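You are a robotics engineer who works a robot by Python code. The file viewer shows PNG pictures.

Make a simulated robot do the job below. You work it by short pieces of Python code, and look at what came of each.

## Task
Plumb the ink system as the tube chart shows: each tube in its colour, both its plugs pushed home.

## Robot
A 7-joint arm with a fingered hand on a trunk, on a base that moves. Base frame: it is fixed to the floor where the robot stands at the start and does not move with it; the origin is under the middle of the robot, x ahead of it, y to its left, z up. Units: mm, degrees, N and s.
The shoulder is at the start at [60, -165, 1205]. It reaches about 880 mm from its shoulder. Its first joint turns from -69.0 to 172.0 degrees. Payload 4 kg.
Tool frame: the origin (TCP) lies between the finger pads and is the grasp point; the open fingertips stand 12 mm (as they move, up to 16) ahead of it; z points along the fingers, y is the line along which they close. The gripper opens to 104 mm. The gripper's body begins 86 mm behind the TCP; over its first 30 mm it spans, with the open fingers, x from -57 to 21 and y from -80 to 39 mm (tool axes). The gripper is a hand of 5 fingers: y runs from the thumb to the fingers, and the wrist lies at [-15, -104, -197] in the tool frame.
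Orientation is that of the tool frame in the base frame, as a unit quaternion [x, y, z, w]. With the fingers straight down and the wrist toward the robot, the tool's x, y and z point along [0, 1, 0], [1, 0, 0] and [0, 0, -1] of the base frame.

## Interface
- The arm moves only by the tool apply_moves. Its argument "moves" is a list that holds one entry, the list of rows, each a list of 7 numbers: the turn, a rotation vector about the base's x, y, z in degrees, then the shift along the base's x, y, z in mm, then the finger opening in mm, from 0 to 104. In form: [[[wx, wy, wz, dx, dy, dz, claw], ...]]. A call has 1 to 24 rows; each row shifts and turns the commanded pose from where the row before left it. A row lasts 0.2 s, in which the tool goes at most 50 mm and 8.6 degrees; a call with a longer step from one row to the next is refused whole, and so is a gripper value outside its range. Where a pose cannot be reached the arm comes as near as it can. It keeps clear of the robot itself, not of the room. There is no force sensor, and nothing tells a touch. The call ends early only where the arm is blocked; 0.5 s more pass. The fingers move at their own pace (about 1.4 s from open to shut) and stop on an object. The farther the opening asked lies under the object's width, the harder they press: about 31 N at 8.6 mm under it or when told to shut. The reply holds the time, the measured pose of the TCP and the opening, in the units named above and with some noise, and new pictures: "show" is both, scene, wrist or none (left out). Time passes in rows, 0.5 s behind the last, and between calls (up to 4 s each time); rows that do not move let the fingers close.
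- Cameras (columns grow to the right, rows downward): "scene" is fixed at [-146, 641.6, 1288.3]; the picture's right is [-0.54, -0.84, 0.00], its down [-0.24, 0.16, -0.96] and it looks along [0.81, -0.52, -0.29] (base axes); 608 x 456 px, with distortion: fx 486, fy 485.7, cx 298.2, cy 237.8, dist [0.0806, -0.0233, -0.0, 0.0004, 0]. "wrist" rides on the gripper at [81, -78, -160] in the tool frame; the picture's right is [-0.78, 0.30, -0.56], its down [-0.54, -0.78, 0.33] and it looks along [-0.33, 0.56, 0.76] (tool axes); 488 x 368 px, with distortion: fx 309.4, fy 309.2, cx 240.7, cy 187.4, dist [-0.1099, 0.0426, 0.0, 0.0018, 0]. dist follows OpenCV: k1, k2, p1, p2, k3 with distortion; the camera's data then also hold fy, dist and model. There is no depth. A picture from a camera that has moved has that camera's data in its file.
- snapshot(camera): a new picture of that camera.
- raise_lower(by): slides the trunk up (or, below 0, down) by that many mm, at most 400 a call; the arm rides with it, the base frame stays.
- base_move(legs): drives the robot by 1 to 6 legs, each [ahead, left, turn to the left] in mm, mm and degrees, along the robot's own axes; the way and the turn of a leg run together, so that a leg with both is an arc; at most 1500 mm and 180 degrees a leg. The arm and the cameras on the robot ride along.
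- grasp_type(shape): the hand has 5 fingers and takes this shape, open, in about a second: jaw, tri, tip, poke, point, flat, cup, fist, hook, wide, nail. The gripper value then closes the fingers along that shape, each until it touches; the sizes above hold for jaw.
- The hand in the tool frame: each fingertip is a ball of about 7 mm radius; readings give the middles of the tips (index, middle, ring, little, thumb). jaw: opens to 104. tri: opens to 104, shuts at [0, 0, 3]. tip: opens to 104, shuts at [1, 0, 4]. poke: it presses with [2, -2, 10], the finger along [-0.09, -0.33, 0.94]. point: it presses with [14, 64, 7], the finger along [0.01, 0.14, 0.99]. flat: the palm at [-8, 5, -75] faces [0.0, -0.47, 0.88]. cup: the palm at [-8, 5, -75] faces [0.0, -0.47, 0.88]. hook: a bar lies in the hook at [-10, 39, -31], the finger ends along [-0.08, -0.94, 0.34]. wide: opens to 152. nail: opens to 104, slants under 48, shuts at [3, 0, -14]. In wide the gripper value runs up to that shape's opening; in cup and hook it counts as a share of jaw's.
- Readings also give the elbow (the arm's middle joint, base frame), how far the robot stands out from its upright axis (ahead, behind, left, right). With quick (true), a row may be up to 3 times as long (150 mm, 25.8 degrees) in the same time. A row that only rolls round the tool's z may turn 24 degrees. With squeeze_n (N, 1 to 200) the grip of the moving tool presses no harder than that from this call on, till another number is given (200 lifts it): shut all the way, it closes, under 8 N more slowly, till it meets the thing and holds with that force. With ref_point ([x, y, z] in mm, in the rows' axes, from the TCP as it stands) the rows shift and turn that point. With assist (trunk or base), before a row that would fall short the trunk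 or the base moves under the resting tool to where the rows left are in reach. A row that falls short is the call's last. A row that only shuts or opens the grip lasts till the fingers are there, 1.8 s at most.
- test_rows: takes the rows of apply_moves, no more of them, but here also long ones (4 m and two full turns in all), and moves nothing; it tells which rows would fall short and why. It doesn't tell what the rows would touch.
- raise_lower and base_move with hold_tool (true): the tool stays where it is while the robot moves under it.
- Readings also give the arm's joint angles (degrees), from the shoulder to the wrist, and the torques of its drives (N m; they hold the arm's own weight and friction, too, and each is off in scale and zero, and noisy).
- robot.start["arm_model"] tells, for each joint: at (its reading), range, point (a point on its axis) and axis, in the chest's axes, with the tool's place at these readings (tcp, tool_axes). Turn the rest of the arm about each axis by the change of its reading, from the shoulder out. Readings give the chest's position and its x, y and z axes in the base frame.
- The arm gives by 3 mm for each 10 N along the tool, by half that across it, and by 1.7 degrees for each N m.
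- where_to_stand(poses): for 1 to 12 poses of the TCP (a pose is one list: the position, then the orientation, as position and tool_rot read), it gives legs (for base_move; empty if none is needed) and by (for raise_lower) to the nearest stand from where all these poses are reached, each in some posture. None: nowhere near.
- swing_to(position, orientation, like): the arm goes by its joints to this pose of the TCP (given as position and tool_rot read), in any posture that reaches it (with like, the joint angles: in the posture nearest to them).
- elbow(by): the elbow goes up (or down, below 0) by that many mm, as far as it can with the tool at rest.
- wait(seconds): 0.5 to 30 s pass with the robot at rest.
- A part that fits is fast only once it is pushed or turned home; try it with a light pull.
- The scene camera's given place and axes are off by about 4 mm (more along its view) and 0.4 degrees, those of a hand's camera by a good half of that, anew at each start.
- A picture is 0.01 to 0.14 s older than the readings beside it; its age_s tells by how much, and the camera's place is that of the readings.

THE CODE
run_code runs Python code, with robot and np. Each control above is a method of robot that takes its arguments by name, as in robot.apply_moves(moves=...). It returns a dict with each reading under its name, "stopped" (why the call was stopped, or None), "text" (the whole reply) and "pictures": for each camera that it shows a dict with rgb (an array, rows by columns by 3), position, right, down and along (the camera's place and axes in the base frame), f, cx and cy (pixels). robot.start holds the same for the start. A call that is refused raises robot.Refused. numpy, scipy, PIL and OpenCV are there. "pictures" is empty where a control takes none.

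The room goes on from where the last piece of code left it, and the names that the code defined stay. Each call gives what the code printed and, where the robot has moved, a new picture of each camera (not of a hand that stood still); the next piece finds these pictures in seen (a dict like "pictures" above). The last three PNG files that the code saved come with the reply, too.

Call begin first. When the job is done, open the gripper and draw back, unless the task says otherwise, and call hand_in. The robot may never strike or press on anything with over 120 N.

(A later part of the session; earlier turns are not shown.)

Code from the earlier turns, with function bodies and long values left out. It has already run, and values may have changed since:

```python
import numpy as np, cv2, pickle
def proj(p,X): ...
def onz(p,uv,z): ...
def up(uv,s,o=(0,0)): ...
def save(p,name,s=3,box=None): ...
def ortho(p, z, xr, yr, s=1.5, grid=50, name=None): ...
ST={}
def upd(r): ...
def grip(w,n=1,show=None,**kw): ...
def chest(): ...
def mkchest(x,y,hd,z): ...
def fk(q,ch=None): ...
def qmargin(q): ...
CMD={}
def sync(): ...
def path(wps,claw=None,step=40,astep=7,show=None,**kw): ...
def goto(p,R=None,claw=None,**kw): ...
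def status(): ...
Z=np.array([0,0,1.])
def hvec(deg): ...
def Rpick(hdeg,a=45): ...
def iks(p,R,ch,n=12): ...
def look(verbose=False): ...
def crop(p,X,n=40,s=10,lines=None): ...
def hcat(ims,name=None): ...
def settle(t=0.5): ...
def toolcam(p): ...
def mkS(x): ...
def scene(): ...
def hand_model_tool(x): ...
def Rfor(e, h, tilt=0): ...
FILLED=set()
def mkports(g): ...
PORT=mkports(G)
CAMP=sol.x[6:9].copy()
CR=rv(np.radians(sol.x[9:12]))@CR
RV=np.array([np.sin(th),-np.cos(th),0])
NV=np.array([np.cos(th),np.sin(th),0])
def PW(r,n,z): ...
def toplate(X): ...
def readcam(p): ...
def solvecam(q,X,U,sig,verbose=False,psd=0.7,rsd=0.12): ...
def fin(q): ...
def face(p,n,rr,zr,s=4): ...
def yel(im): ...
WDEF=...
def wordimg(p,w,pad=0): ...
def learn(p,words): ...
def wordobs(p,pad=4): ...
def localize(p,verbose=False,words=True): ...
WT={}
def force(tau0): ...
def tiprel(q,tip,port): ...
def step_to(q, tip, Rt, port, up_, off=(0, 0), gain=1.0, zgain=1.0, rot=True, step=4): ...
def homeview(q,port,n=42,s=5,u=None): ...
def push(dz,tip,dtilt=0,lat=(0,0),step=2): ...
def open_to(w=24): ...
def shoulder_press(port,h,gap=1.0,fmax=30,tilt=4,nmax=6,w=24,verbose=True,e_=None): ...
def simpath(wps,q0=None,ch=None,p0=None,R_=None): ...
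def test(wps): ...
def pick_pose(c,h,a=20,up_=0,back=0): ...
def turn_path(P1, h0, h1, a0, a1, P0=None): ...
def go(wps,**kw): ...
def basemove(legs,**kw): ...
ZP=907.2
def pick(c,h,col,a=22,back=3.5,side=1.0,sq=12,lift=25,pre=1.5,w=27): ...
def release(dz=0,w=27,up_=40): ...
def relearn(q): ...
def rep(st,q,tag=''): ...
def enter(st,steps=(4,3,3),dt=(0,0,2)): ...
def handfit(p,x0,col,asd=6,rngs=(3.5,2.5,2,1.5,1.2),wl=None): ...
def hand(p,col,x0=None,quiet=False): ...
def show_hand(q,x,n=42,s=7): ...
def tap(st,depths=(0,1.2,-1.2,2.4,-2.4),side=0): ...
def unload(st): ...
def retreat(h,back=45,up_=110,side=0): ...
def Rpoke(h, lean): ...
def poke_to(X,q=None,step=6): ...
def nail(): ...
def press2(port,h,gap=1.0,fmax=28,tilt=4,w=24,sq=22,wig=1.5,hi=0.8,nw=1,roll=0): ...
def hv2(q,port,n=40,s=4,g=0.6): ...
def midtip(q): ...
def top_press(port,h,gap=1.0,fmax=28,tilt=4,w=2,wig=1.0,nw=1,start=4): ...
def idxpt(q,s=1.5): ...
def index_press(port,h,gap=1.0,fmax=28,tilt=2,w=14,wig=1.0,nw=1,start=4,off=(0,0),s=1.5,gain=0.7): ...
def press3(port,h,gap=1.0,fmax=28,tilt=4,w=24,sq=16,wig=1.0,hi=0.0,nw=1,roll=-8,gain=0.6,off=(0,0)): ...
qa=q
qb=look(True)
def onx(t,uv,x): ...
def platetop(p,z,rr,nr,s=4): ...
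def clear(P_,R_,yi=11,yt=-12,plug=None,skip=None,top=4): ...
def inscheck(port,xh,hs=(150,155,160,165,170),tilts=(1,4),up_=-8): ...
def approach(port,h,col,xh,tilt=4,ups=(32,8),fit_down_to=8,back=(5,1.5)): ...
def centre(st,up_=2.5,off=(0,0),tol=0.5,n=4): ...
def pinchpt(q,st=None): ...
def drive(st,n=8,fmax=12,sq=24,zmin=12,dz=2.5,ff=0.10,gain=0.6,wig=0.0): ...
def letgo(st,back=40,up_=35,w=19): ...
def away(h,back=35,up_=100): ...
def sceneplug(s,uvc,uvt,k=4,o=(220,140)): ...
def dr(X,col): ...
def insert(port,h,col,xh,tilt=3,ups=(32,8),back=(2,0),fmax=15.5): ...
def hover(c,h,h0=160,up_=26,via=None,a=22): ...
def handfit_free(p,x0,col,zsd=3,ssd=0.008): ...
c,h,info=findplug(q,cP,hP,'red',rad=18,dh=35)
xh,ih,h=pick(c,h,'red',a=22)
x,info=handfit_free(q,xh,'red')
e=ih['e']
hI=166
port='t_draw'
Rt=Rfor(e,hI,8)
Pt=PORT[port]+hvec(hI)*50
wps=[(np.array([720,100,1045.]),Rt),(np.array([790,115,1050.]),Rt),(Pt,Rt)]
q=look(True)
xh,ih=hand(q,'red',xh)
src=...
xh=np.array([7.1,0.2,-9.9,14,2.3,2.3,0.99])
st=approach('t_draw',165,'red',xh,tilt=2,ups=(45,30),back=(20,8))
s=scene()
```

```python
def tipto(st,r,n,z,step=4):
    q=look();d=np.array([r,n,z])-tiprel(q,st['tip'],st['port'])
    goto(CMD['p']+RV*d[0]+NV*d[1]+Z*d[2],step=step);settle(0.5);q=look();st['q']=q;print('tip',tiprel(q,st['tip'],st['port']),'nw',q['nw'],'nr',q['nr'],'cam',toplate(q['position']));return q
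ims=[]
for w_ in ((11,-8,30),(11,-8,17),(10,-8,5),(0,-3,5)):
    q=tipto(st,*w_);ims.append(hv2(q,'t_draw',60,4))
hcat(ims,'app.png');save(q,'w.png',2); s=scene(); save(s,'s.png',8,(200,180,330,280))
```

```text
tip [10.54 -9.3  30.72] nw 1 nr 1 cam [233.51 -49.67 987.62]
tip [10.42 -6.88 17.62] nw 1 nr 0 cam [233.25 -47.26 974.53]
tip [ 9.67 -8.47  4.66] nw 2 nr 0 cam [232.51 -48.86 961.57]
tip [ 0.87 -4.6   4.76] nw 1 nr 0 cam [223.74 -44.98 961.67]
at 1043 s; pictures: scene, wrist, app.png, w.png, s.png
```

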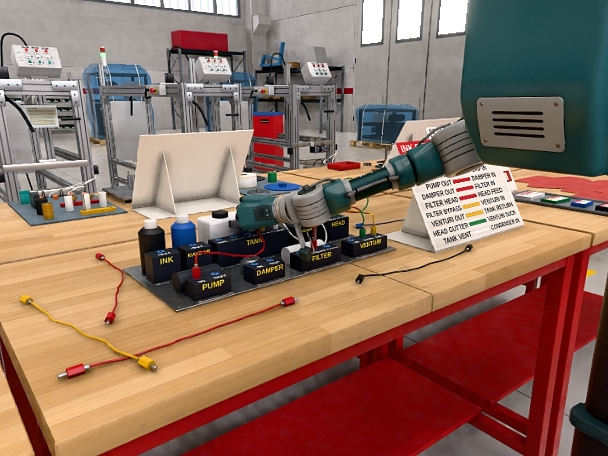

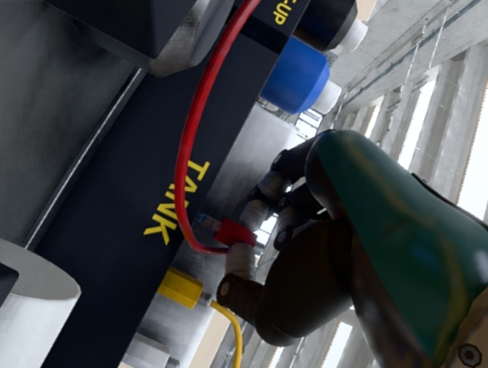

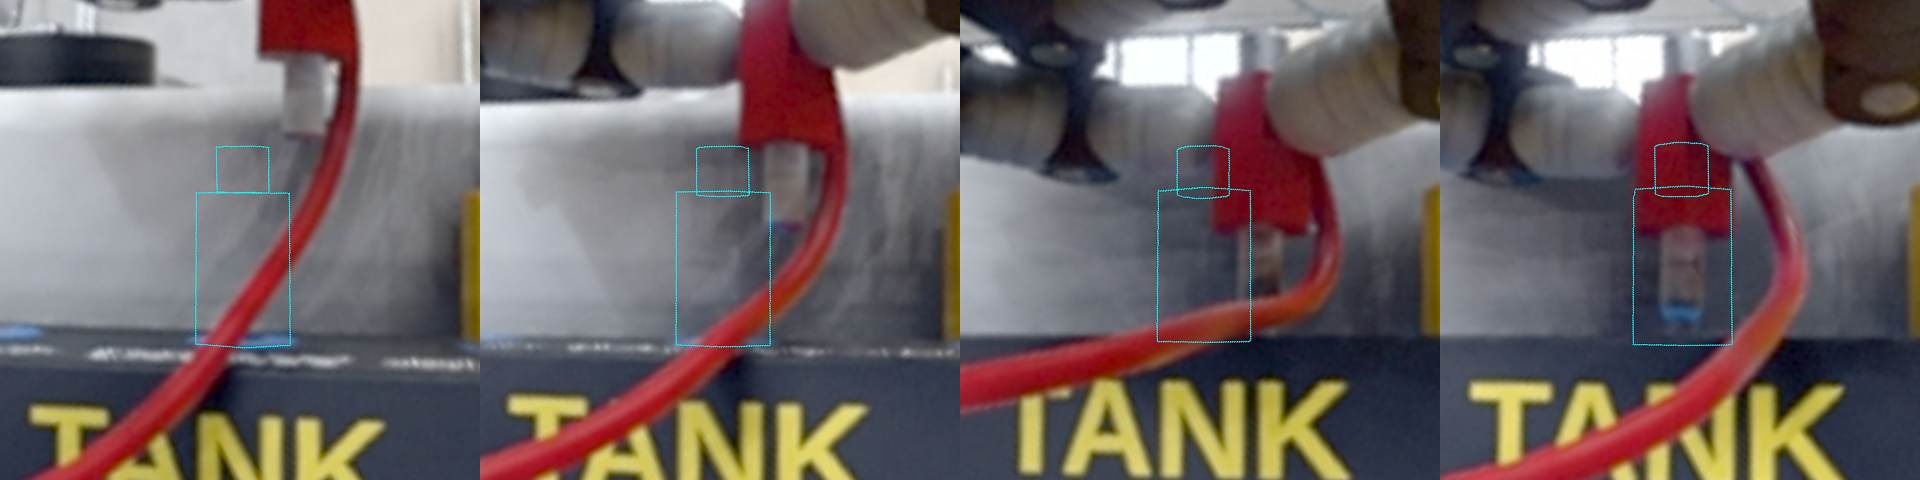

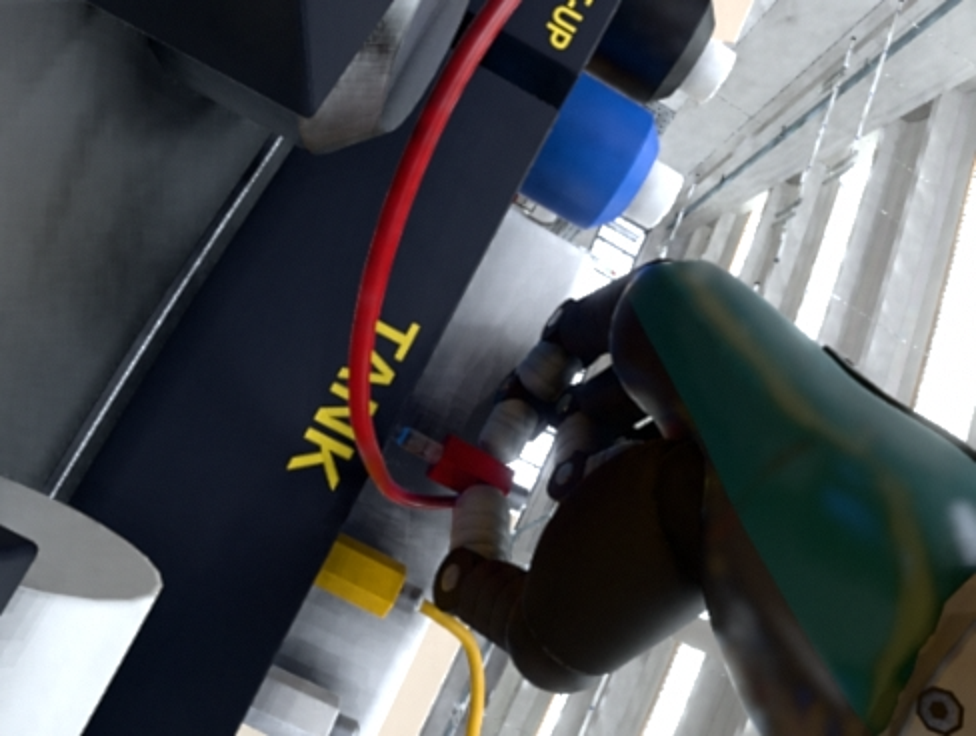

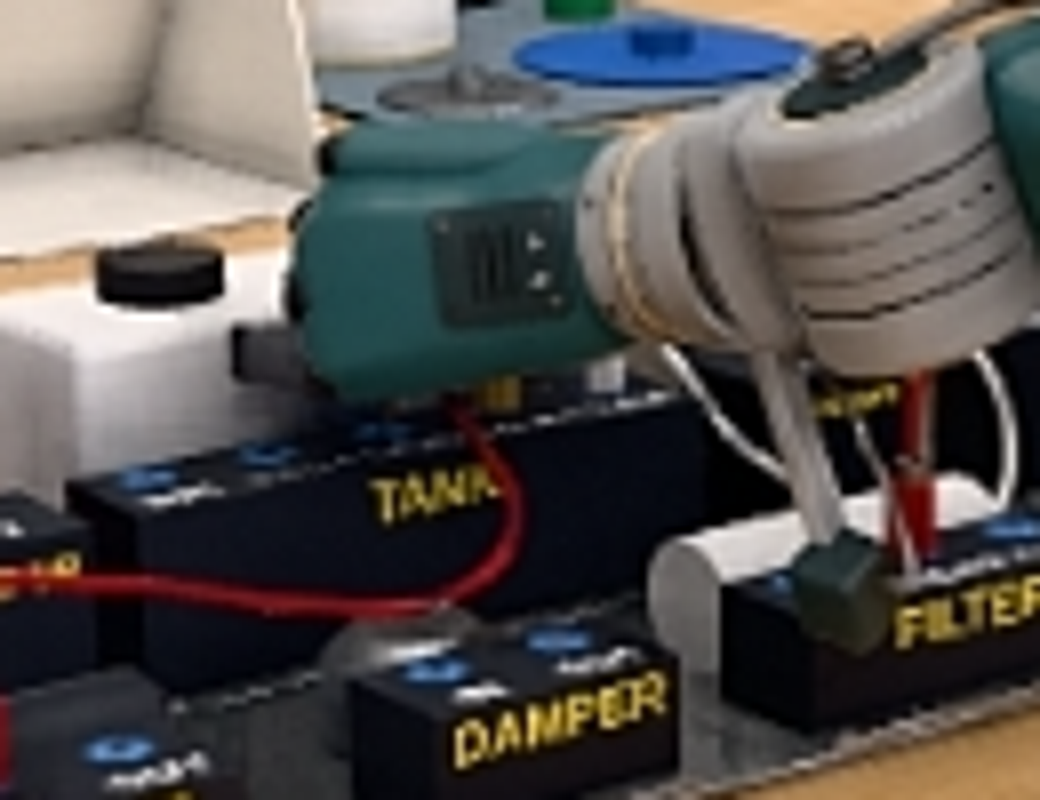

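```python
src='''
def wordobs(p,pad=4):
    X=[];U=[];S=[];N=[]
    for w,(T,rt,_) in WT.items():
        y,ok,rs,im=wordimg(p,w,0)
        if rs>1.9 or ok.mean()<0.2: continue
        n,r0,r1,zc=WDEF[w];sg=lambda a,b: 4*0.6*np.sqrt(max(a*a-b*b,0))+0.3
        a_=cv2.GaussianBlur(im.astype('f4'),(0,0),1.5);R_,G_,B_=a_[...,0],a_[...,1],a_[...,2]
        bad=((R_-G_>22+0.22*G_)|(G_-R_>14)|((B_>0.75*G_+30)&(B_>75)))|~ok
        k_=int(4*rs*1.6)|1;M=(cv2.dilate(bad.astype('u1'),np.ones((k_,k_),'u1'))==0).astype('f4')
        P=pad*4;Tb=cv2.copyMakeBorder(cv2.GaussianBlur(T,(0,0),sg(rs,rt)),P,P,P,P,cv2.BORDER_CONSTANT,value=float(np.percentile(T,15)));yb=cv2.GaussianBlur(y,(0,0),sg(rt,rs))
        k=max(2,int((r1-r0)/15));ed=np.linspace(0,T.shape[1],k+1).astype(int)
        for a,b in zip(ed[:-1],ed[1:]):
            m=np.ascontiguousarray(M[:,a:b]);fr=m.mean()
            if fr<0.45: continue
            t=yb[:,a:b];t=((t-(t*m).sum()/m.sum())*m).astype('f4');v=(t*t).sum()
            if np.sqrt(v/m.sum())<12: continue
            I=np.ascontiguousarray(Tb[:,a:b+2*P]-Tb.mean()).astype('f4');mt=lambda A,B: cv2.matchTemplate(A,B,cv2.TM_CCORR)
            cc=mt(I,t)/np.sqrt(v*np.maximum(mt(I*I,m)-mt(I,m)**2/m.sum(),1))
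            i,j=np.unravel_index(cc.argmax(),cc.shape)
            if cc[i,j]<0.935 or i in(0,cc.shape[0]-1) or j in(0,cc.shape[1]-1): continue
            di=0.5*(cc[i-1,j]-cc[i+1,j])/(cc[i-1,j]-2*cc[i,j]+cc[i+1,j]);dj=0.5*(cc[i,j-1]-cc[i,j+1])/(cc[i,j-1]-2*cc[i,j]+cc[i,j+1])
            rc=r0+(a+b)/8;X.append(PW(rc+(j+dj-P)/4,n,zc-(i+di-P)/4));U.append(proj(p,PW(rc,n,zc))[0]);S.append(0.15*max(1,rt/rs)/fr**1.5);N.append(w)
    return X,U,S,N
'''
wordobs_old=wordobs
q0=localize(q,True)
open('lib40.py','w').write(src);exec(src)
q1=localize(q,True);print(q0['TP'],q1['TP'])
for qq in (qa,qb):
    f=wordobs;wordobs=wordobs_old;u0=localize(qq,True);wordobs=f;u1=localize(qq,True);print(u1['TP']-u0['TP'])
x,info=hand(q1,'red',st['xh']);info['ims'][0].save('h.png')
```

```text
rings [] words {'TANK': 1} corr [ 0.07 -0.99  0.34 -0.02  0.    0.01] res 0.02 sd [0.7  0.16 0.12]
rings [] words {'TANK': 3, 'MAKEUP': 1} corr [ 0.9  -0.96  0.28  0.01 -0.   -0.  ] res 0.24 sd [0.3  0.14 0.1 ]
[880.17 127.91 996.84] [881.   127.94 996.78]
rings ['t_ink', 't_mu', 't_draw'] words {'TANK': 3} corr [ 0.4  -1.19  0.    0.06  0.01 -0.02] res 0.14 sd [0.29 0.14 0.13]
rings ['t_ink', 't_mu', 't_draw'] words {'TANK': 3} corr [ 0.4  -1.19  0.    0.06  0.01 -0.02] res 0.14 sd [0.29 0.14 0.13]
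[ 0.  0. -0.]
rings ['t_ink', 't_mu', 't_draw'] words {'TANK': 3} corr [ 0.44 -0.71 -0.11 -0.01 -0.01  0.01] res 0.07 sd [0.31 0.11 0.14]
rings ['t_ink', 't_mu', 't_draw'] words {'TANK': 3} corr [ 0.44 -0.71 -0.11 -0.01 -0.01  0.01] res 0.07 sd [0.31 0.11 0.14]
[ 0.  0. -0.]
 hand: c [ 6.63  0.28 -9.48] ang [18.24  5.81  9.43] s 0.978 tip [27.56  2.53 -2.58] near [ -0.07 -10.58] ymid 0.3 n 86 med 0.08 cost 19
at 1043 s; pictures: h.png
```

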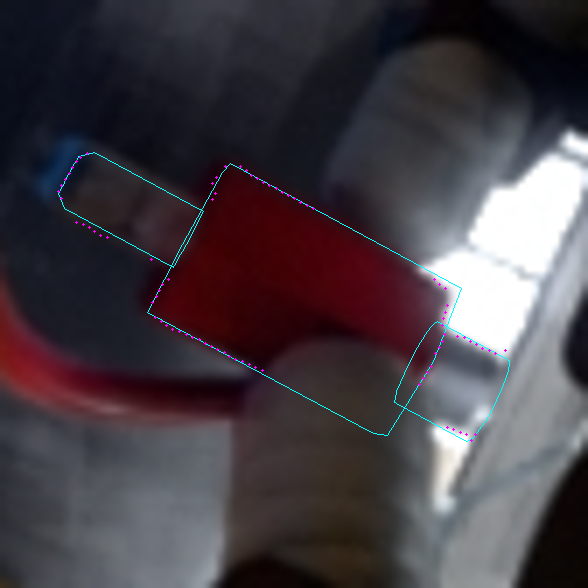

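```python
def bright(q,g=0.55):
    q2=dict(q);q2['rgb']=np.clip(255*(q['rgb']/255.)**g,0,255).astype('u1');return q2
qg=bright(q1);ims=[show_hand(qg,st['xh'])]
x,info=hand(qg,'red',st['xh']);ims.append(info['ims'][0]);ims.append(crop(qg,proj(toolcam(qg),hand_model_tool(x)[0])[0],42,7)[0])
hcat(ims,'h.png')
```

```text
hand: c [  7.4    0.16 -10.05] ang [9.14 0.73 9.86] s 0.936 tip [28.32  0.43 -6.68] near [  0.11 -10.7 ] ymid 0.3 n 82 med 0.18 cost 24
at 1043 s; pictures: h.png
```

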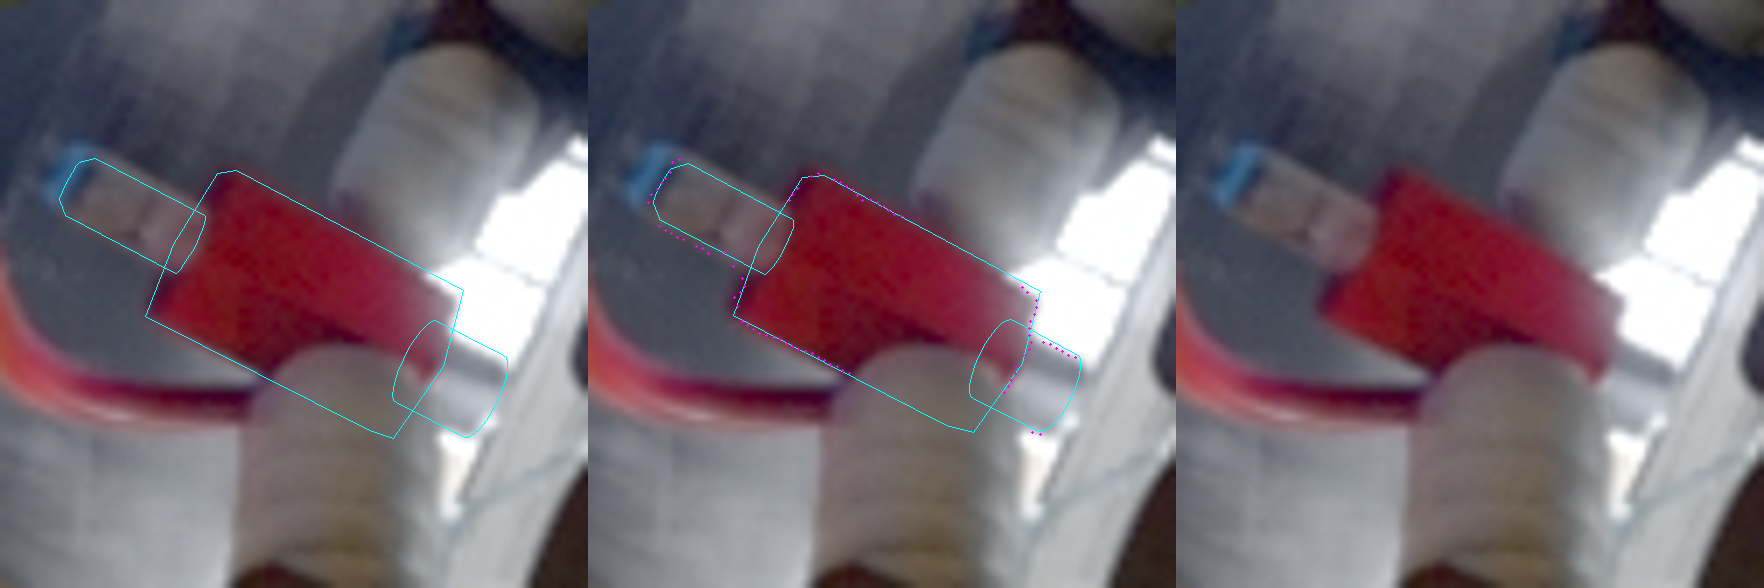

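```python
st['tip']=np.array([30.0,0.8,-5.7]);st['q']=look();st['off0']=CMD['p']-st['q']['TP']
ok=tap(st);print(ok)
if ok: drive(st,n=12,fmax=13.5,zmin=9)
```

```text
centre tip [0.13 0.13 2.5 ] F [-0. -0. -0.] nw 4 nr 0 cam z 960.2 dist 24.9
  tap 0.0 tip [ 0.17  0.41 -2.25] F [0.39 0.26 1.64] nw 3 nr 0 cam z 955.5 dist 24.4
True
   start pinch [ 0.94  1.92 24.3 ] F [-0.53 -0.12  1.34] nw 3 cam z 955.4 dist 24.4
   upright pinch [ 0.78  1.72 24.38] F [ 0.45 -0.07  1.88] nw 4 cam z 955.0 dist 24.4
   upright pinch [-0.25 -0.47 23.26] F [ 0.88 -1.4   2.91] nw 4 cam z 953.9 dist 23.0
   push pinch [-0.27 -0.41 23.25] F [ 1.86 -1.41  3.55] nw 4 cam z 954.0 dist 23.0
   push pinch [-0.25 -0.53 20.39] F [ 2.92 -0.43  5.11] nw 5 cam z 950.7 dist 23.0
   push pinch [-0.17 -0.3  19.88] F [-0.28 -0.96  7.91] nw 5 cam z 949.7 dist 23.0
   push pinch [-0.96 -0.96 17.6 ] F [ 1.16 -0.88 10.31] nw 5 cam z 947.4 dist 22.3
   push pinch [-0.94 -0.85 17.51] F [ 0.44 -0.42 11.46] nw 5 cam z 947.3 dist 22.3
   push pinch [-0.83 -0.37 13.4 ] F [1.39 0.76 8.56] nw 5 cam z 943.7 dist 22.3
   push pinch [-0.71 -0.62 13.01] F [ 0.75  0.37 12.54] nw 5 cam z 942.7 dist 22.3
   push pinch [-0.31 -0.7  12.5 ] F [-0.51  0.08 15.84] nw 5 cam z 942.4 dist 23.7
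at 1052 s; pictures: scene, wrist, ent.png, drv.png
```

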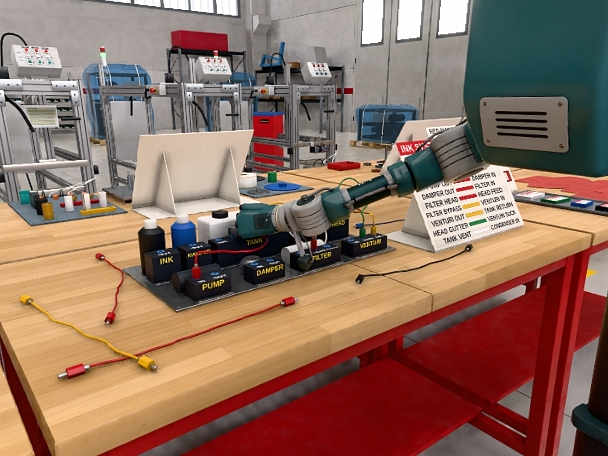

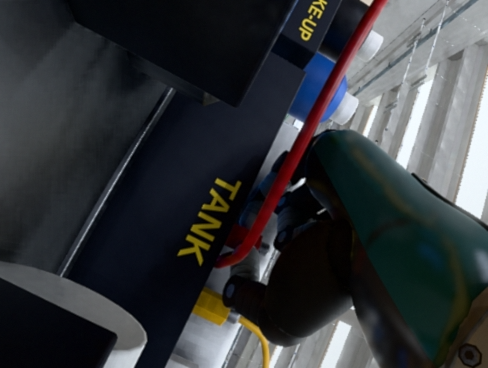

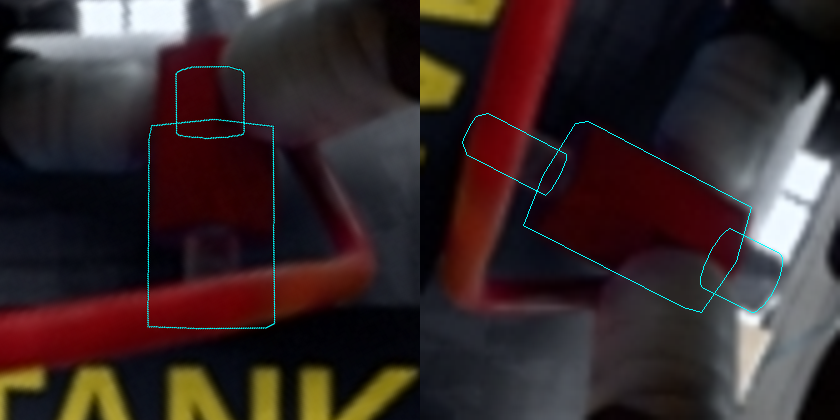

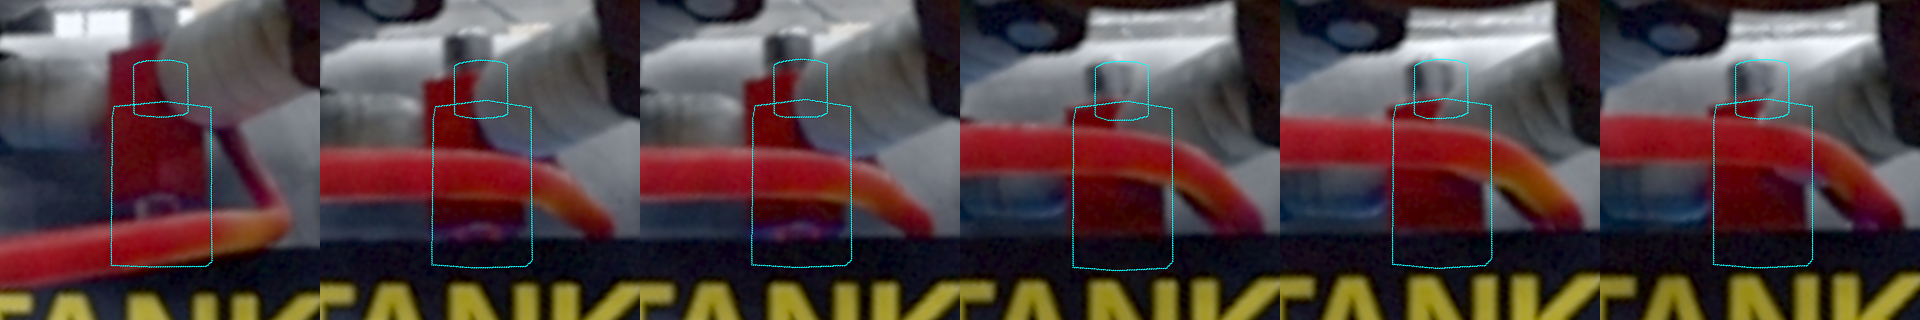

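```python
q=letgo(st,32,42,w=18);save(q,'w.png',2)
s=scene(); save(s,'s.png',5,(160,140,380,300))
```

```text
at 1057 s; pictures: scene, wrist, hv.png, w.png, s.png
```

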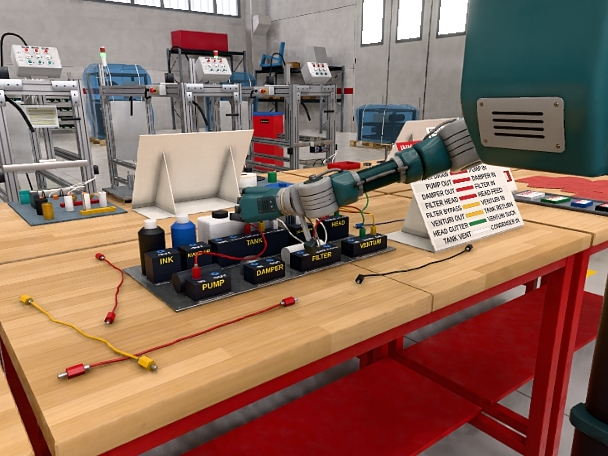

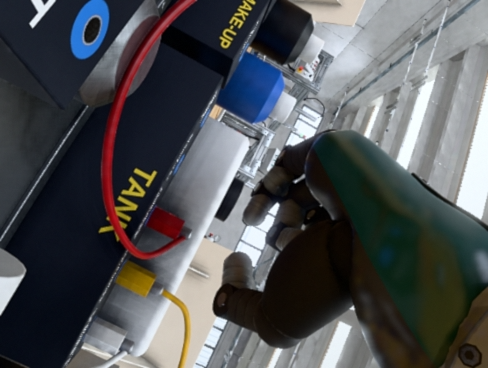

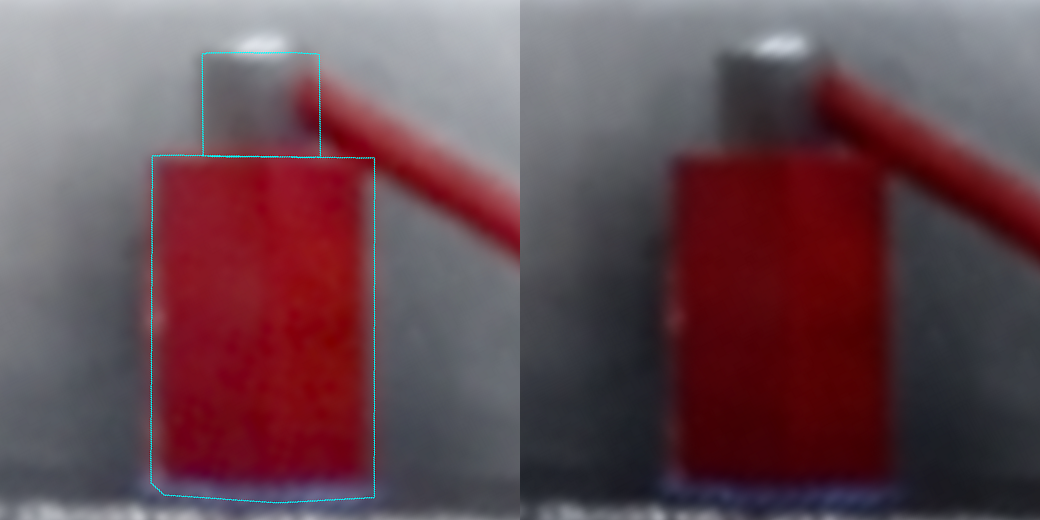

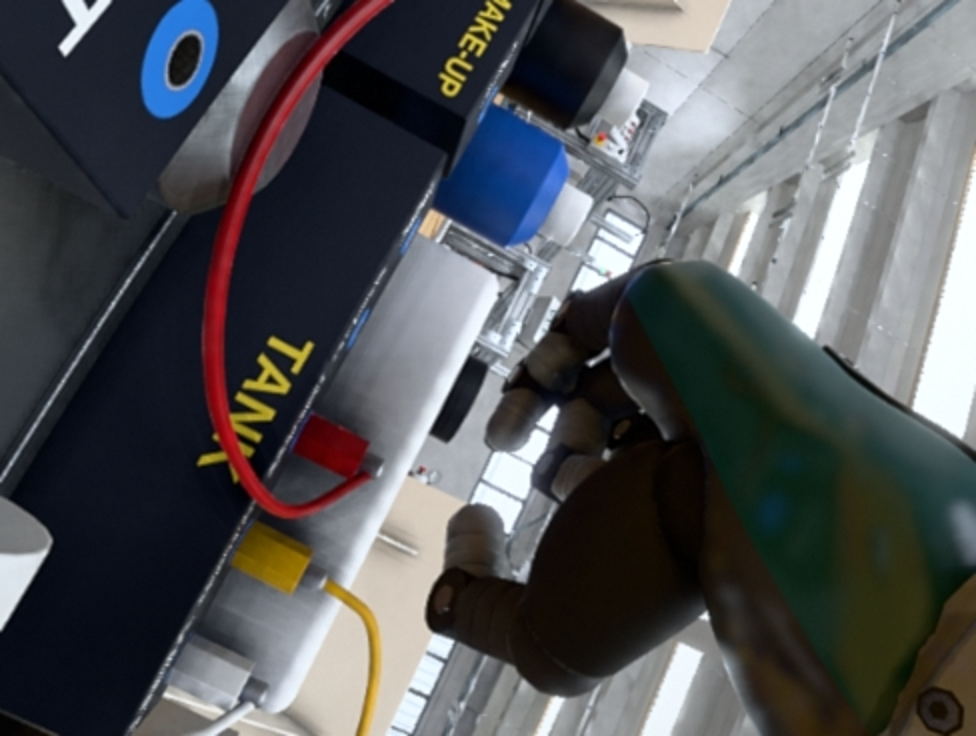

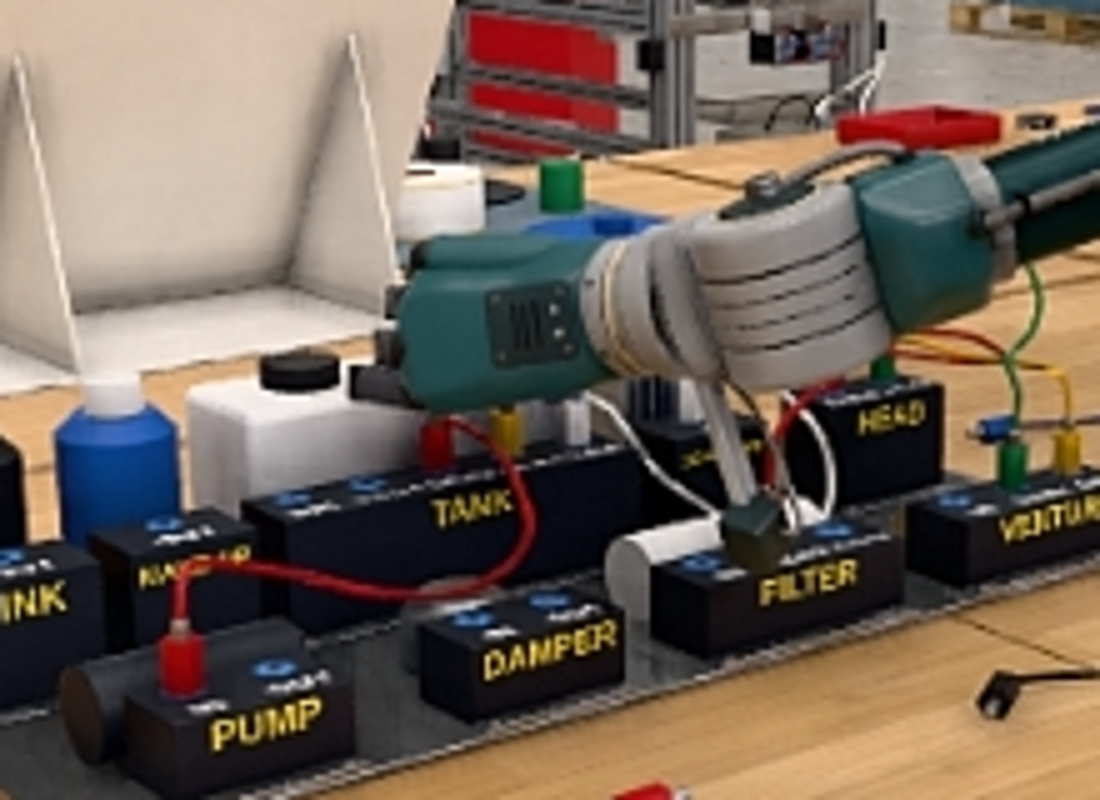

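```python
q=index_press('t_draw',165,0.2,fmax=18,tilt=3,nw=0)
FILLED.add('t_draw')
A=hvec(165)
path([(CMD['p']+A*25+Z*25,CMD['R']),(CMD['p']+A*60+Z*100,CMD['R'])],step=15);grip(27,2);status()
```

```text
start idx [-0.5   0.68 42.06] F [-0. -0. -0.] nw 3 tip [  2.8  13.1 -13.8] cmd [0. 0.]
   dz -5.0 idx [-0.96  0.94 37.31] F [1.42 0.52 0.09] nw 3 tip [  2.4  13.9 -13.2] cmd [ 0.35 -0.48]
   dz -10.0 idx [-1.76  0.95 35.47] F [-0.75 -0.93  5.68] nw 3 tip [  2.2  14.7 -12.8] cmd [ 1.02 -1.13]
   dz -15.0 idx [-1.38  0.37 34.47] F [ 3.04  0.33 12.04] nw 3 tip [  2.4  15.2 -13.9] cmd [ 2.25 -1.8 ]
   dz -18.3 idx [-1.35  0.19 34.24] F [ 2.11  0.65 17.19] nw 3 tip [  2.4  15.2 -13.9] cmd [ 3.22 -2.06]
pos [824.3, 131.3, 1109.7] err [ 0.04 -2.08  4.79] [ 0.49 -0.29  0.24] q [69.3, 17.0, -93.3, 91.9, -10.2, -52.8, 11.2] open 26.8 base [157.1, 21.4, -0.3] chest [161.8, 21.0, 1352.4]
at 1073 s; pictures: scene, wrist, prs.png, hv.png
```

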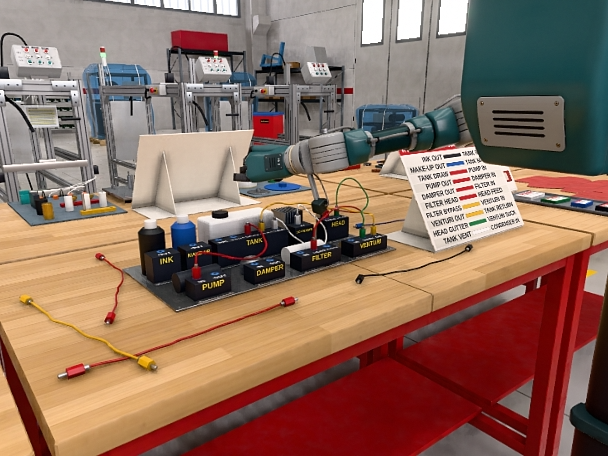

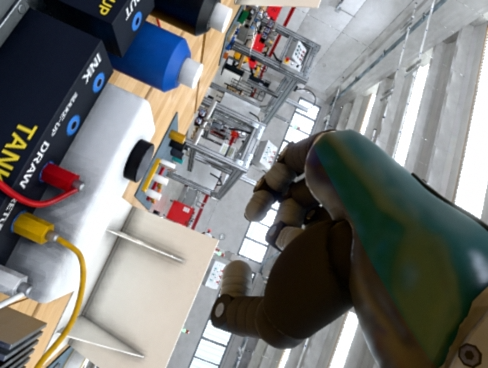

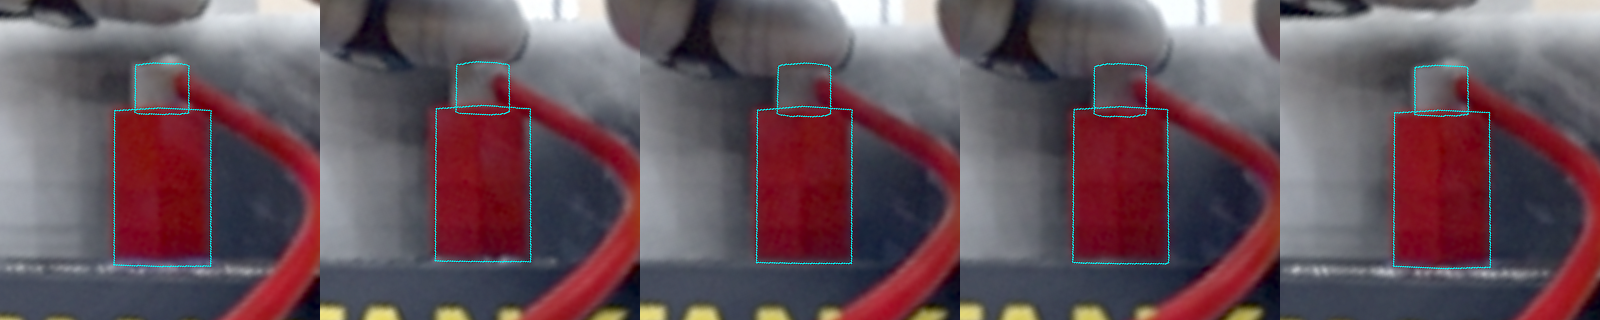

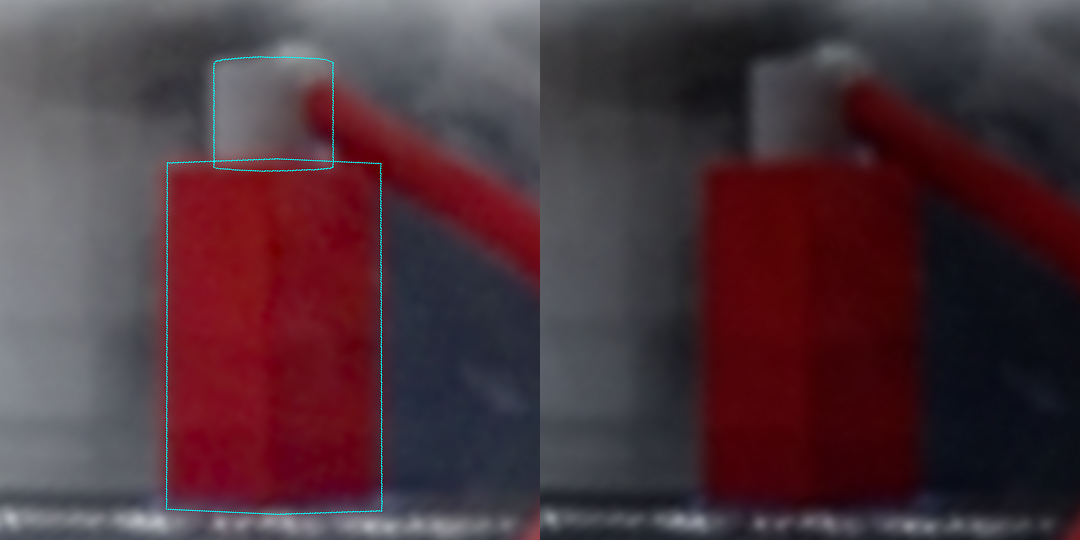

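```python
s=scene()
print('base plate corner',onz(s,up((662,389),4,(220,140)),902), 'blue',onz(s,up((557,343),4,(220,140)),ZP),'cord',onz(s,up((730,321),4,(220,140)),902))
for ch in (chest(),mkchest(190,20,0,1300),mkchest(190,20,0,1230),mkchest(190,-30,0,1230),mkchest(190,60,0,1230)):
    for a in (-15,-30):
        P_,R_=pick_pose([935,-265],90,a,0,0);sol=iks(P_,R_,ch,10)
        sol=[q_ for q_ in sol if q_[5]<0] or sol
        if sol:
            b=max(sol,key=lambda q_:fk(q_,ch)[2][3][1]);print(ch[0],a,b.round(),round(qmargin(b)),'elbow',fk(b,ch)[2][3].round(),'wrist',fk(b,ch)[2][5].round(),len(sol))
        else: print(ch[0],a,None)
print({k:ST[k] for k in ST if 'stand' in k or 'out' in k})
```

```text
base plate corner [ 825.07 -276.44  902.  ] blue [ 947.93 -283.33  907.2 ] cord [ 938.95 -453.72  902.  ]
[ 161.8   21.  1352.4] -15 None
[ 161.8   21.  1352.4] -30 None
[ 190.   20. 1300.] -15 [ 49.  13. -11.  44.   4. -54.  -3.] 36 elbow [ 510. -219. 1097.] wrist [ 830. -235. 1088.] 6
[ 190.   20. 1300.] -30 [ 54. -12.  46.  44. -56. -41. -24.] 11 elbow [ 528.  -90. 1115.] wrist [ 830. -189. 1074.] 4
[ 190.   20. 1230.] -15 [ 54.  -5.  32.  54. -26. -61. -28.] 18 elbow [ 532. -124. 1045.] wrist [ 830. -235. 1088.] 6
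[ 190.   20. 1230.] -30 [ 50.  14. -19.  54.  -7. -66.   1.] 37 elbow [ 514. -220. 1032.] wrist [ 830. -189. 1074.] 3
[ 190.  -30. 1230.] -15 [ 52.  -9.  27.  56. -28. -63. -22.] 14 elbow [ 525. -150. 1038.] wrist [ 830. -235. 1088.] 4
[ 190.  -30. 1230.] -30 [ 52. -15.  32.  55. -50. -55. -22.] 8 elbow [ 520. -113. 1043.] wrist [ 830. -189. 1074.] 5
[ 190.   60. 1230.] -15 [ 60.  -6.  48.  50. -34. -57. -38.] 17 elbow [ 548.  -84. 1071.] wrist [ 830. -235. 1088.] 8
[ 190.   60. 1230.] -30 [ 54.  -7.  36.  53. -42. -53. -31.] 16 elbow [ 533.  -73. 1046.] wrist [ 830. -189. 1074.] 6
{'stands out': [672.0, 240.0, 240.0, 308.0], "joints allow a turn about the tool's z of": [130.0, -140.0], 'out of reach, approached as far as the arm can': 'row 3 (row 3: the arm is stretched; short by 5.0 mm and 0.0 degrees)'}
at 1073 s; pictures: none, as the robot has not moved
```

```python
goto(CMD['p']+Z*110,step=35)
basemove([[38,0,0]])
upd(robot.raise_lower(by=-45));sync();status()
P1=np.array([900,-130,1220.])
wps=[(np.array([860,60,1200.]),Rpick(140,60)),(np.array([880,-30,1220.]),Rpick(110,20)),(P1,Rpick(90,-25))]
print(simpath(wps));print(test(wps))
```

```text
pos [860.9, 132.0, 1216.9] err [0. 0. 0.] [0. 0. 0.] q [80.4, 18.7, -89.2, 99.3, 5.6, -58.0, 3.1] open 26.8 base [195.3, 25.0, -0.1] chest [199.7, 22.2, 1353.2]
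pos [860.9, 130.6, 1174.3] err [0. 0. 0.] [0. 0. 0.] q [80.2, 18.7, -89.1, 99.3, 5.4, -58.0, 3.0] open 26.8 base [195.4, 24.9, -0.1] chest [199.6, 21.2, 1308.0]
(False, array([102.,  27., -93.,  73.,  57., -84.,  38.]), 5, 'elbow z', 1260)
would fall short: row 1 (row 1: joint 4 at its end (1 is at the shoulder); short by 5.0 mm and 8.0 degrees; another posture of the arm reaches the last pose; with assist the robot looks for a place from which the rows are in reach)
at 1077 s; pictures: scene, wrist
```

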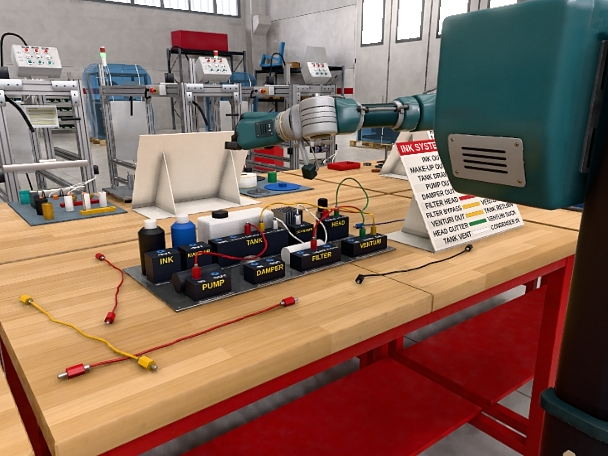

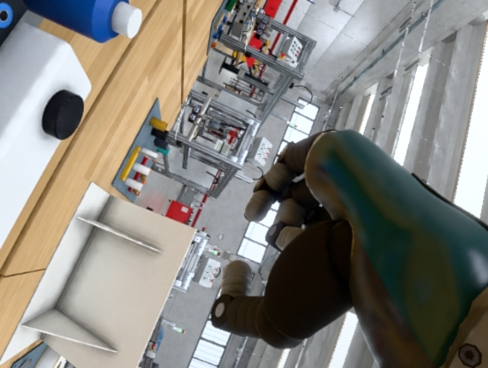

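```python
wps=[(np.array([760,20,1180.]),Rpick(150,70)),(np.array([760,-50,1170.]),Rpick(115,30)),(np.array([800,-100,1190.]),Rpick(95,0)),(P1,Rpick(90,-25))]
print(simpath(wps));print(test(wps))
go(wps,step=35,astep=7);settle(0.5);q=look(True);save(q,'w.png',2);status();print(ST['elbow'])
ortho(q,ZP,(780,1100),(-760,-150),1.8,50,'o.png')
```

```text
(True, array([100.,  27., -90.,  73.,  55., -86.,  37.]), 22, 'elbow z', 1217)
every row is in reach
pos [899.3, -128.4, 1222.5] err [-0.7  1.6  2.5] [0.09 0.1  0.06] q [99.9, 26.9, -88.4, 74.2, 54.5, -87.0, 37.3] open 26.8 base [195.4, 25.0, -0.1] chest [200.6, 20.5, 1307.9]
[562.2, -281.1, 1361.0]
at 1086 s; pictures: scene, wrist, w.png, o.png
```

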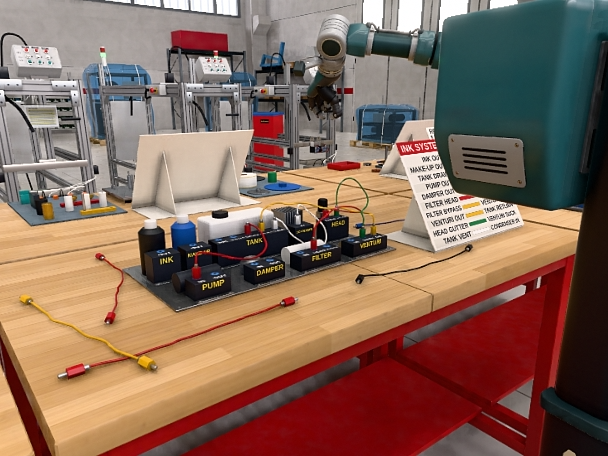

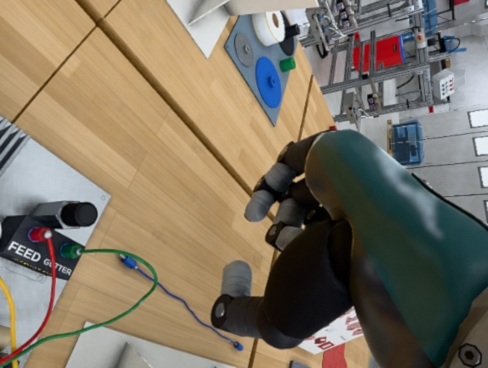

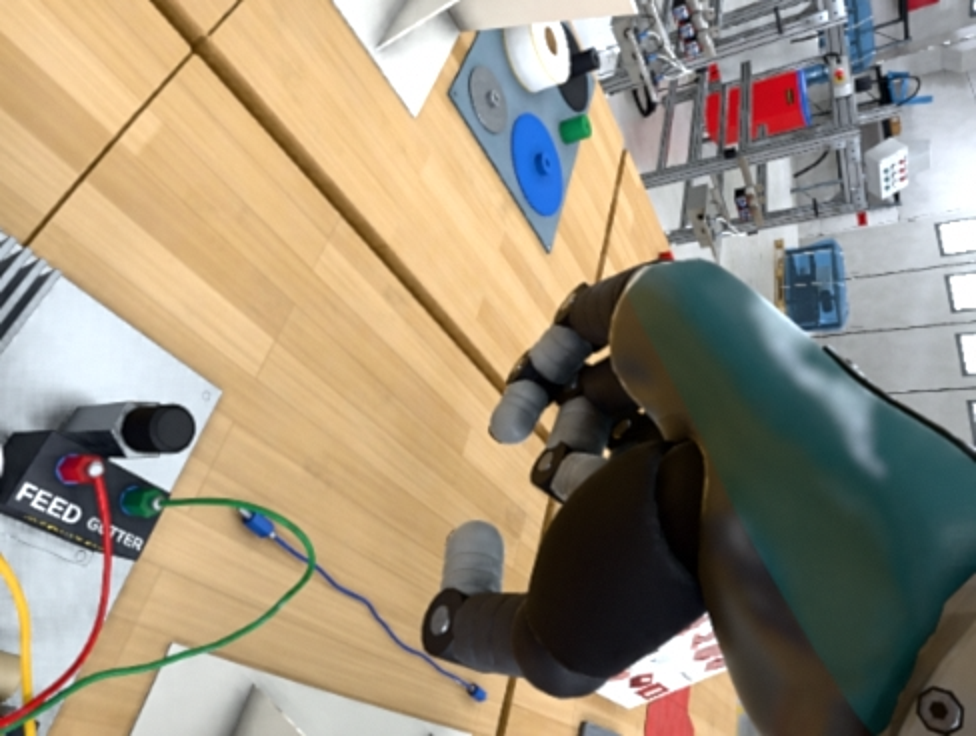

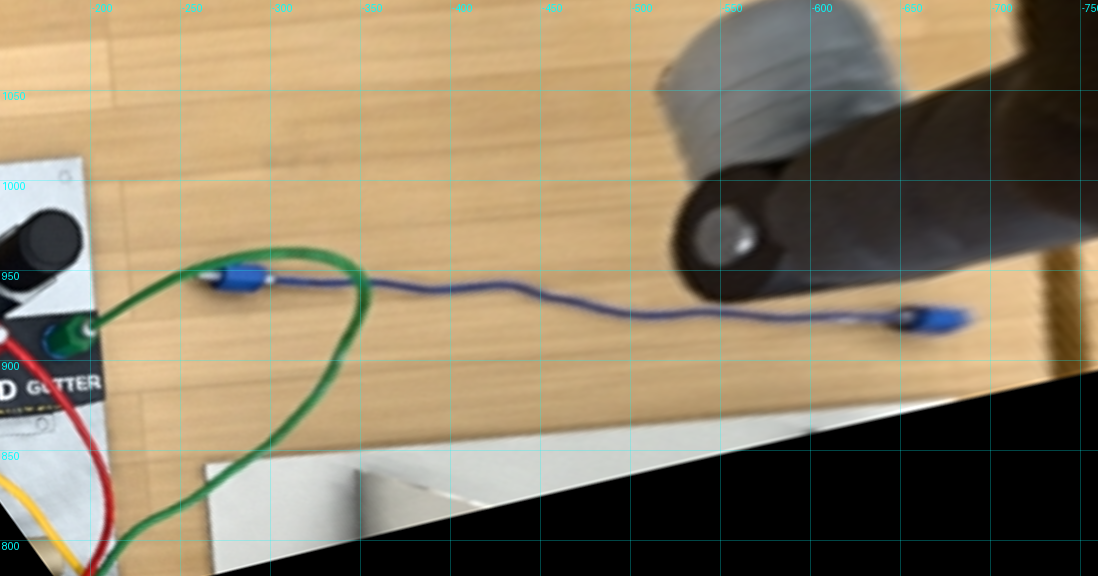

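```python
src='''
CH0=np.array([660,-292,900.]);CHU=np.array([152,14,262.]);CHR=np.array([0.089,-0.996,0])*380
def chartdist(X):
    X=np.atleast_2d(X)-CH0;a=np.clip(X@CHU/(CHU@CHU),0,1);b=np.clip(X@CHR/(CHR@CHR),0,1)
    return np.linalg.norm(X-np.outer(a,CHU)-np.outer(b,CHR),axis=1)
def armclear(qj,ch=None):
    P_,R_,pts=fk(np.array(qj,float),ch);t=np.linspace(0,1,30)[:,None]
    fa=pts[3]+t*(pts[5]-pts[3]);hd=pts[5]+t*(P_+R_@[-15,-15,-70]-pts[5])
    return dict(fore=round(chartdist(fa).min()-44),wrist=round(chartdist(pts[5]).min()-52),hand=round(chartdist(hd).min()-45),elbow=pts[3].round(),w=pts[5].round(),q=np.round(qj))
'''
open('lib41.py','w').write(src);exec(src)
cB=np.array([946,-283,ZP])
for hh,a in ((87,-18),(87,-22),(87,-26),(80,-18),(80,-22),(73,-15),(73,-20)):
    P_,R_=pick_pose(cB,hh,a,0,0);ok,qj,mm,_,ez=simpath([(P_+Z*280,R_),(P_,R_)])
    cam=P_+R_@(CAMP-CR[2]*18)
    print(hh,a,ok,mm,armclear(qj),'cam',toplate(cam).round(),clear(P_,R_,yi=21,yt=-21,top=4)[-2:],[c_ for c_ in clear(P_,R_,top=40) if c_[1]=='cam'][:1])
```

```text
87 -18 True 32 {'fore': -12, 'wrist': 25, 'hand': 32, 'elbow': array([ 548., -286., 1201.]), 'w': array([ 845., -239., 1089.]), 'q': array([ 70.,  28., -91.,  40.,  49., -42.,  32.])} cam [ 486.  106. 1031.] [(3.2, 'tmid', 'table'), (6.1, 'iDIP', 'table')] [(25.3, 'cam', 'noz')]
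87 -22 True 31 {'fore': -3, 'wrist': 34, 'hand': 41, 'elbow': array([ 550., -280., 1199.]), 'w': array([ 844., -228., 1082.]), 'q': array([ 70.,  27., -93.,  40.,  46., -44.,  35.])} cam [ 478.  107. 1021.] [(3.1, 'tmid', 'table'), (5.8, 'iDIP', 'table')] [(21.9, 'cam', 'h_gut')]
87 -26 True 31 {'fore': 6, 'wrist': 41, 'hand': 48, 'elbow': array([ 554., -275., 1203.]), 'w': array([ 846., -218., 1084.]), 'q': array([ 71.,  26., -95.,  40.,  42., -46.,  37.])} cam [ 470.  109. 1012.] [(3.0, 'tmid', 'table'), (5.5, 'iDIP', 'table')] [(14.4, 'cam', 'h_feed')]
80 -18 True 31 {'fore': -2, 'wrist': 36, 'hand': 43, 'elbow': array([ 553., -275., 1199.]), 'w': array([ 848., -228., 1084.]), 'q': array([ 70.,  26., -92.,  38.,  47., -46.,  39.])} cam [ 479.  124. 1031.] [(3.2, 'tmid', 'table'), (6.1, 'iDIP', 'table')] [(8.1, 'cam', 'noz')]
80 -22 True 31 {'fore': 12, 'wrist': 48, 'hand': 55, 'elbow': array([ 558., -264., 1202.]), 'w': array([ 853., -212., 1087.]), 'q': array([ 71.,  24., -94.,  37.,  45., -48.,  41.])} cam [ 471.  126. 1021.] [(3.1, 'tmid', 'table'), (5.4, 'cam', 'noz')] [(5.4, 'cam', 'noz')]
73 -15 True 30 {'fore': 4, 'wrist': 42, 'hand': 49, 'elbow': array([ 557., -264., 1198.]), 'w': array([ 854., -223., 1086.]), 'q': array([ 70.,  24., -91.,  35.,  48., -48.,  45.])} cam [ 480.  139. 1037.] [(-0.1, 'ttip', 'table'), (3.3, 'tmid', 'table')] [(-2.4, 'cam', 'noz')]
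73 -20 True 30 {'fore': 14, 'wrist': 52, 'hand': 59, 'elbow': array([ 562., -253., 1201.]), 'w': array([ 860., -212., 1089.]), 'q': array([ 71.,  22., -93.,  33.,  46., -50.,  45.])} cam [ 470.  144. 1026.] [(-0.1, 'ttip', 'table'), (3.2, 'tmid', 'table')] [(-12.2, 'cam', 'noz')]
at 1086 s; pictures: none, as the robot has not moved
```

```python
upd(robot.elbow(by=100));sync();status();print(ST['elbow'])
P_,R_=pick_pose(cB,85,-25,0,0)
for dz in (300,200,120,60,0):
    ok,qj,mm,_,ez=simpath([(P_+Z*300,R_),(P_+Z*dz+[0,0,0.01],R_)]);print(dz,ok,mm,armclear(qj))
```

```text
pos [899.4, -129.3, 1221.5] err [0. 0. 0.] [0. 0. 0.] q [119.4, 21.8, -122.8, 74.0, 78.2, -68.8, 45.3] open 26.8 base [195.4, 25.0, -0.1] chest [200.6, 20.3, 1308.2]
[542.6, -250.4, 1455.3]
300 True 22 {'fore': 187, 'wrist': 181, 'hand': 114, 'elbow': array([ 541., -300., 1415.]), 'w': array([ 846., -209., 1382.]), 'q': array([ 113.,   30., -125.,   58.,   79.,  -60.,   29.])}
200 True 19 {'fore': 99, 'wrist': 91, 'hand': 61, 'elbow': array([ 553., -300., 1374.]), 'w': array([ 848., -212., 1284.]), 'q': array([ 105.,   30., -128.,   59.,   73.,  -52.,   39.])}
120 True 17 {'fore': 35, 'wrist': 32, 'hand': 31, 'elbow': array([ 564., -290., 1332.]), 'w': array([ 848., -215., 1204.]), 'q': array([  97.,   28., -130.,   55.,   69.,  -47.,   45.])}
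60 True 16 {'fore': 12, 'wrist': 25, 'hand': 32, 'elbow': array([ 572., -274., 1294.]), 'w': array([ 849., -213., 1144.]), 'q': array([  90.,   25., -131.,   49.,   66.,  -42.,   48.])}
0 True 16 {'fore': 15, 'wrist': 47, 'hand': 54, 'elbow': array([ 574., -251., 1244.]), 'w': array([ 847., -212., 1080.]), 'q': array([  81.,   21., -130.,   39.,   67.,  -37.,   48.])}
at 1088 s; pictures: scene, wrist
```

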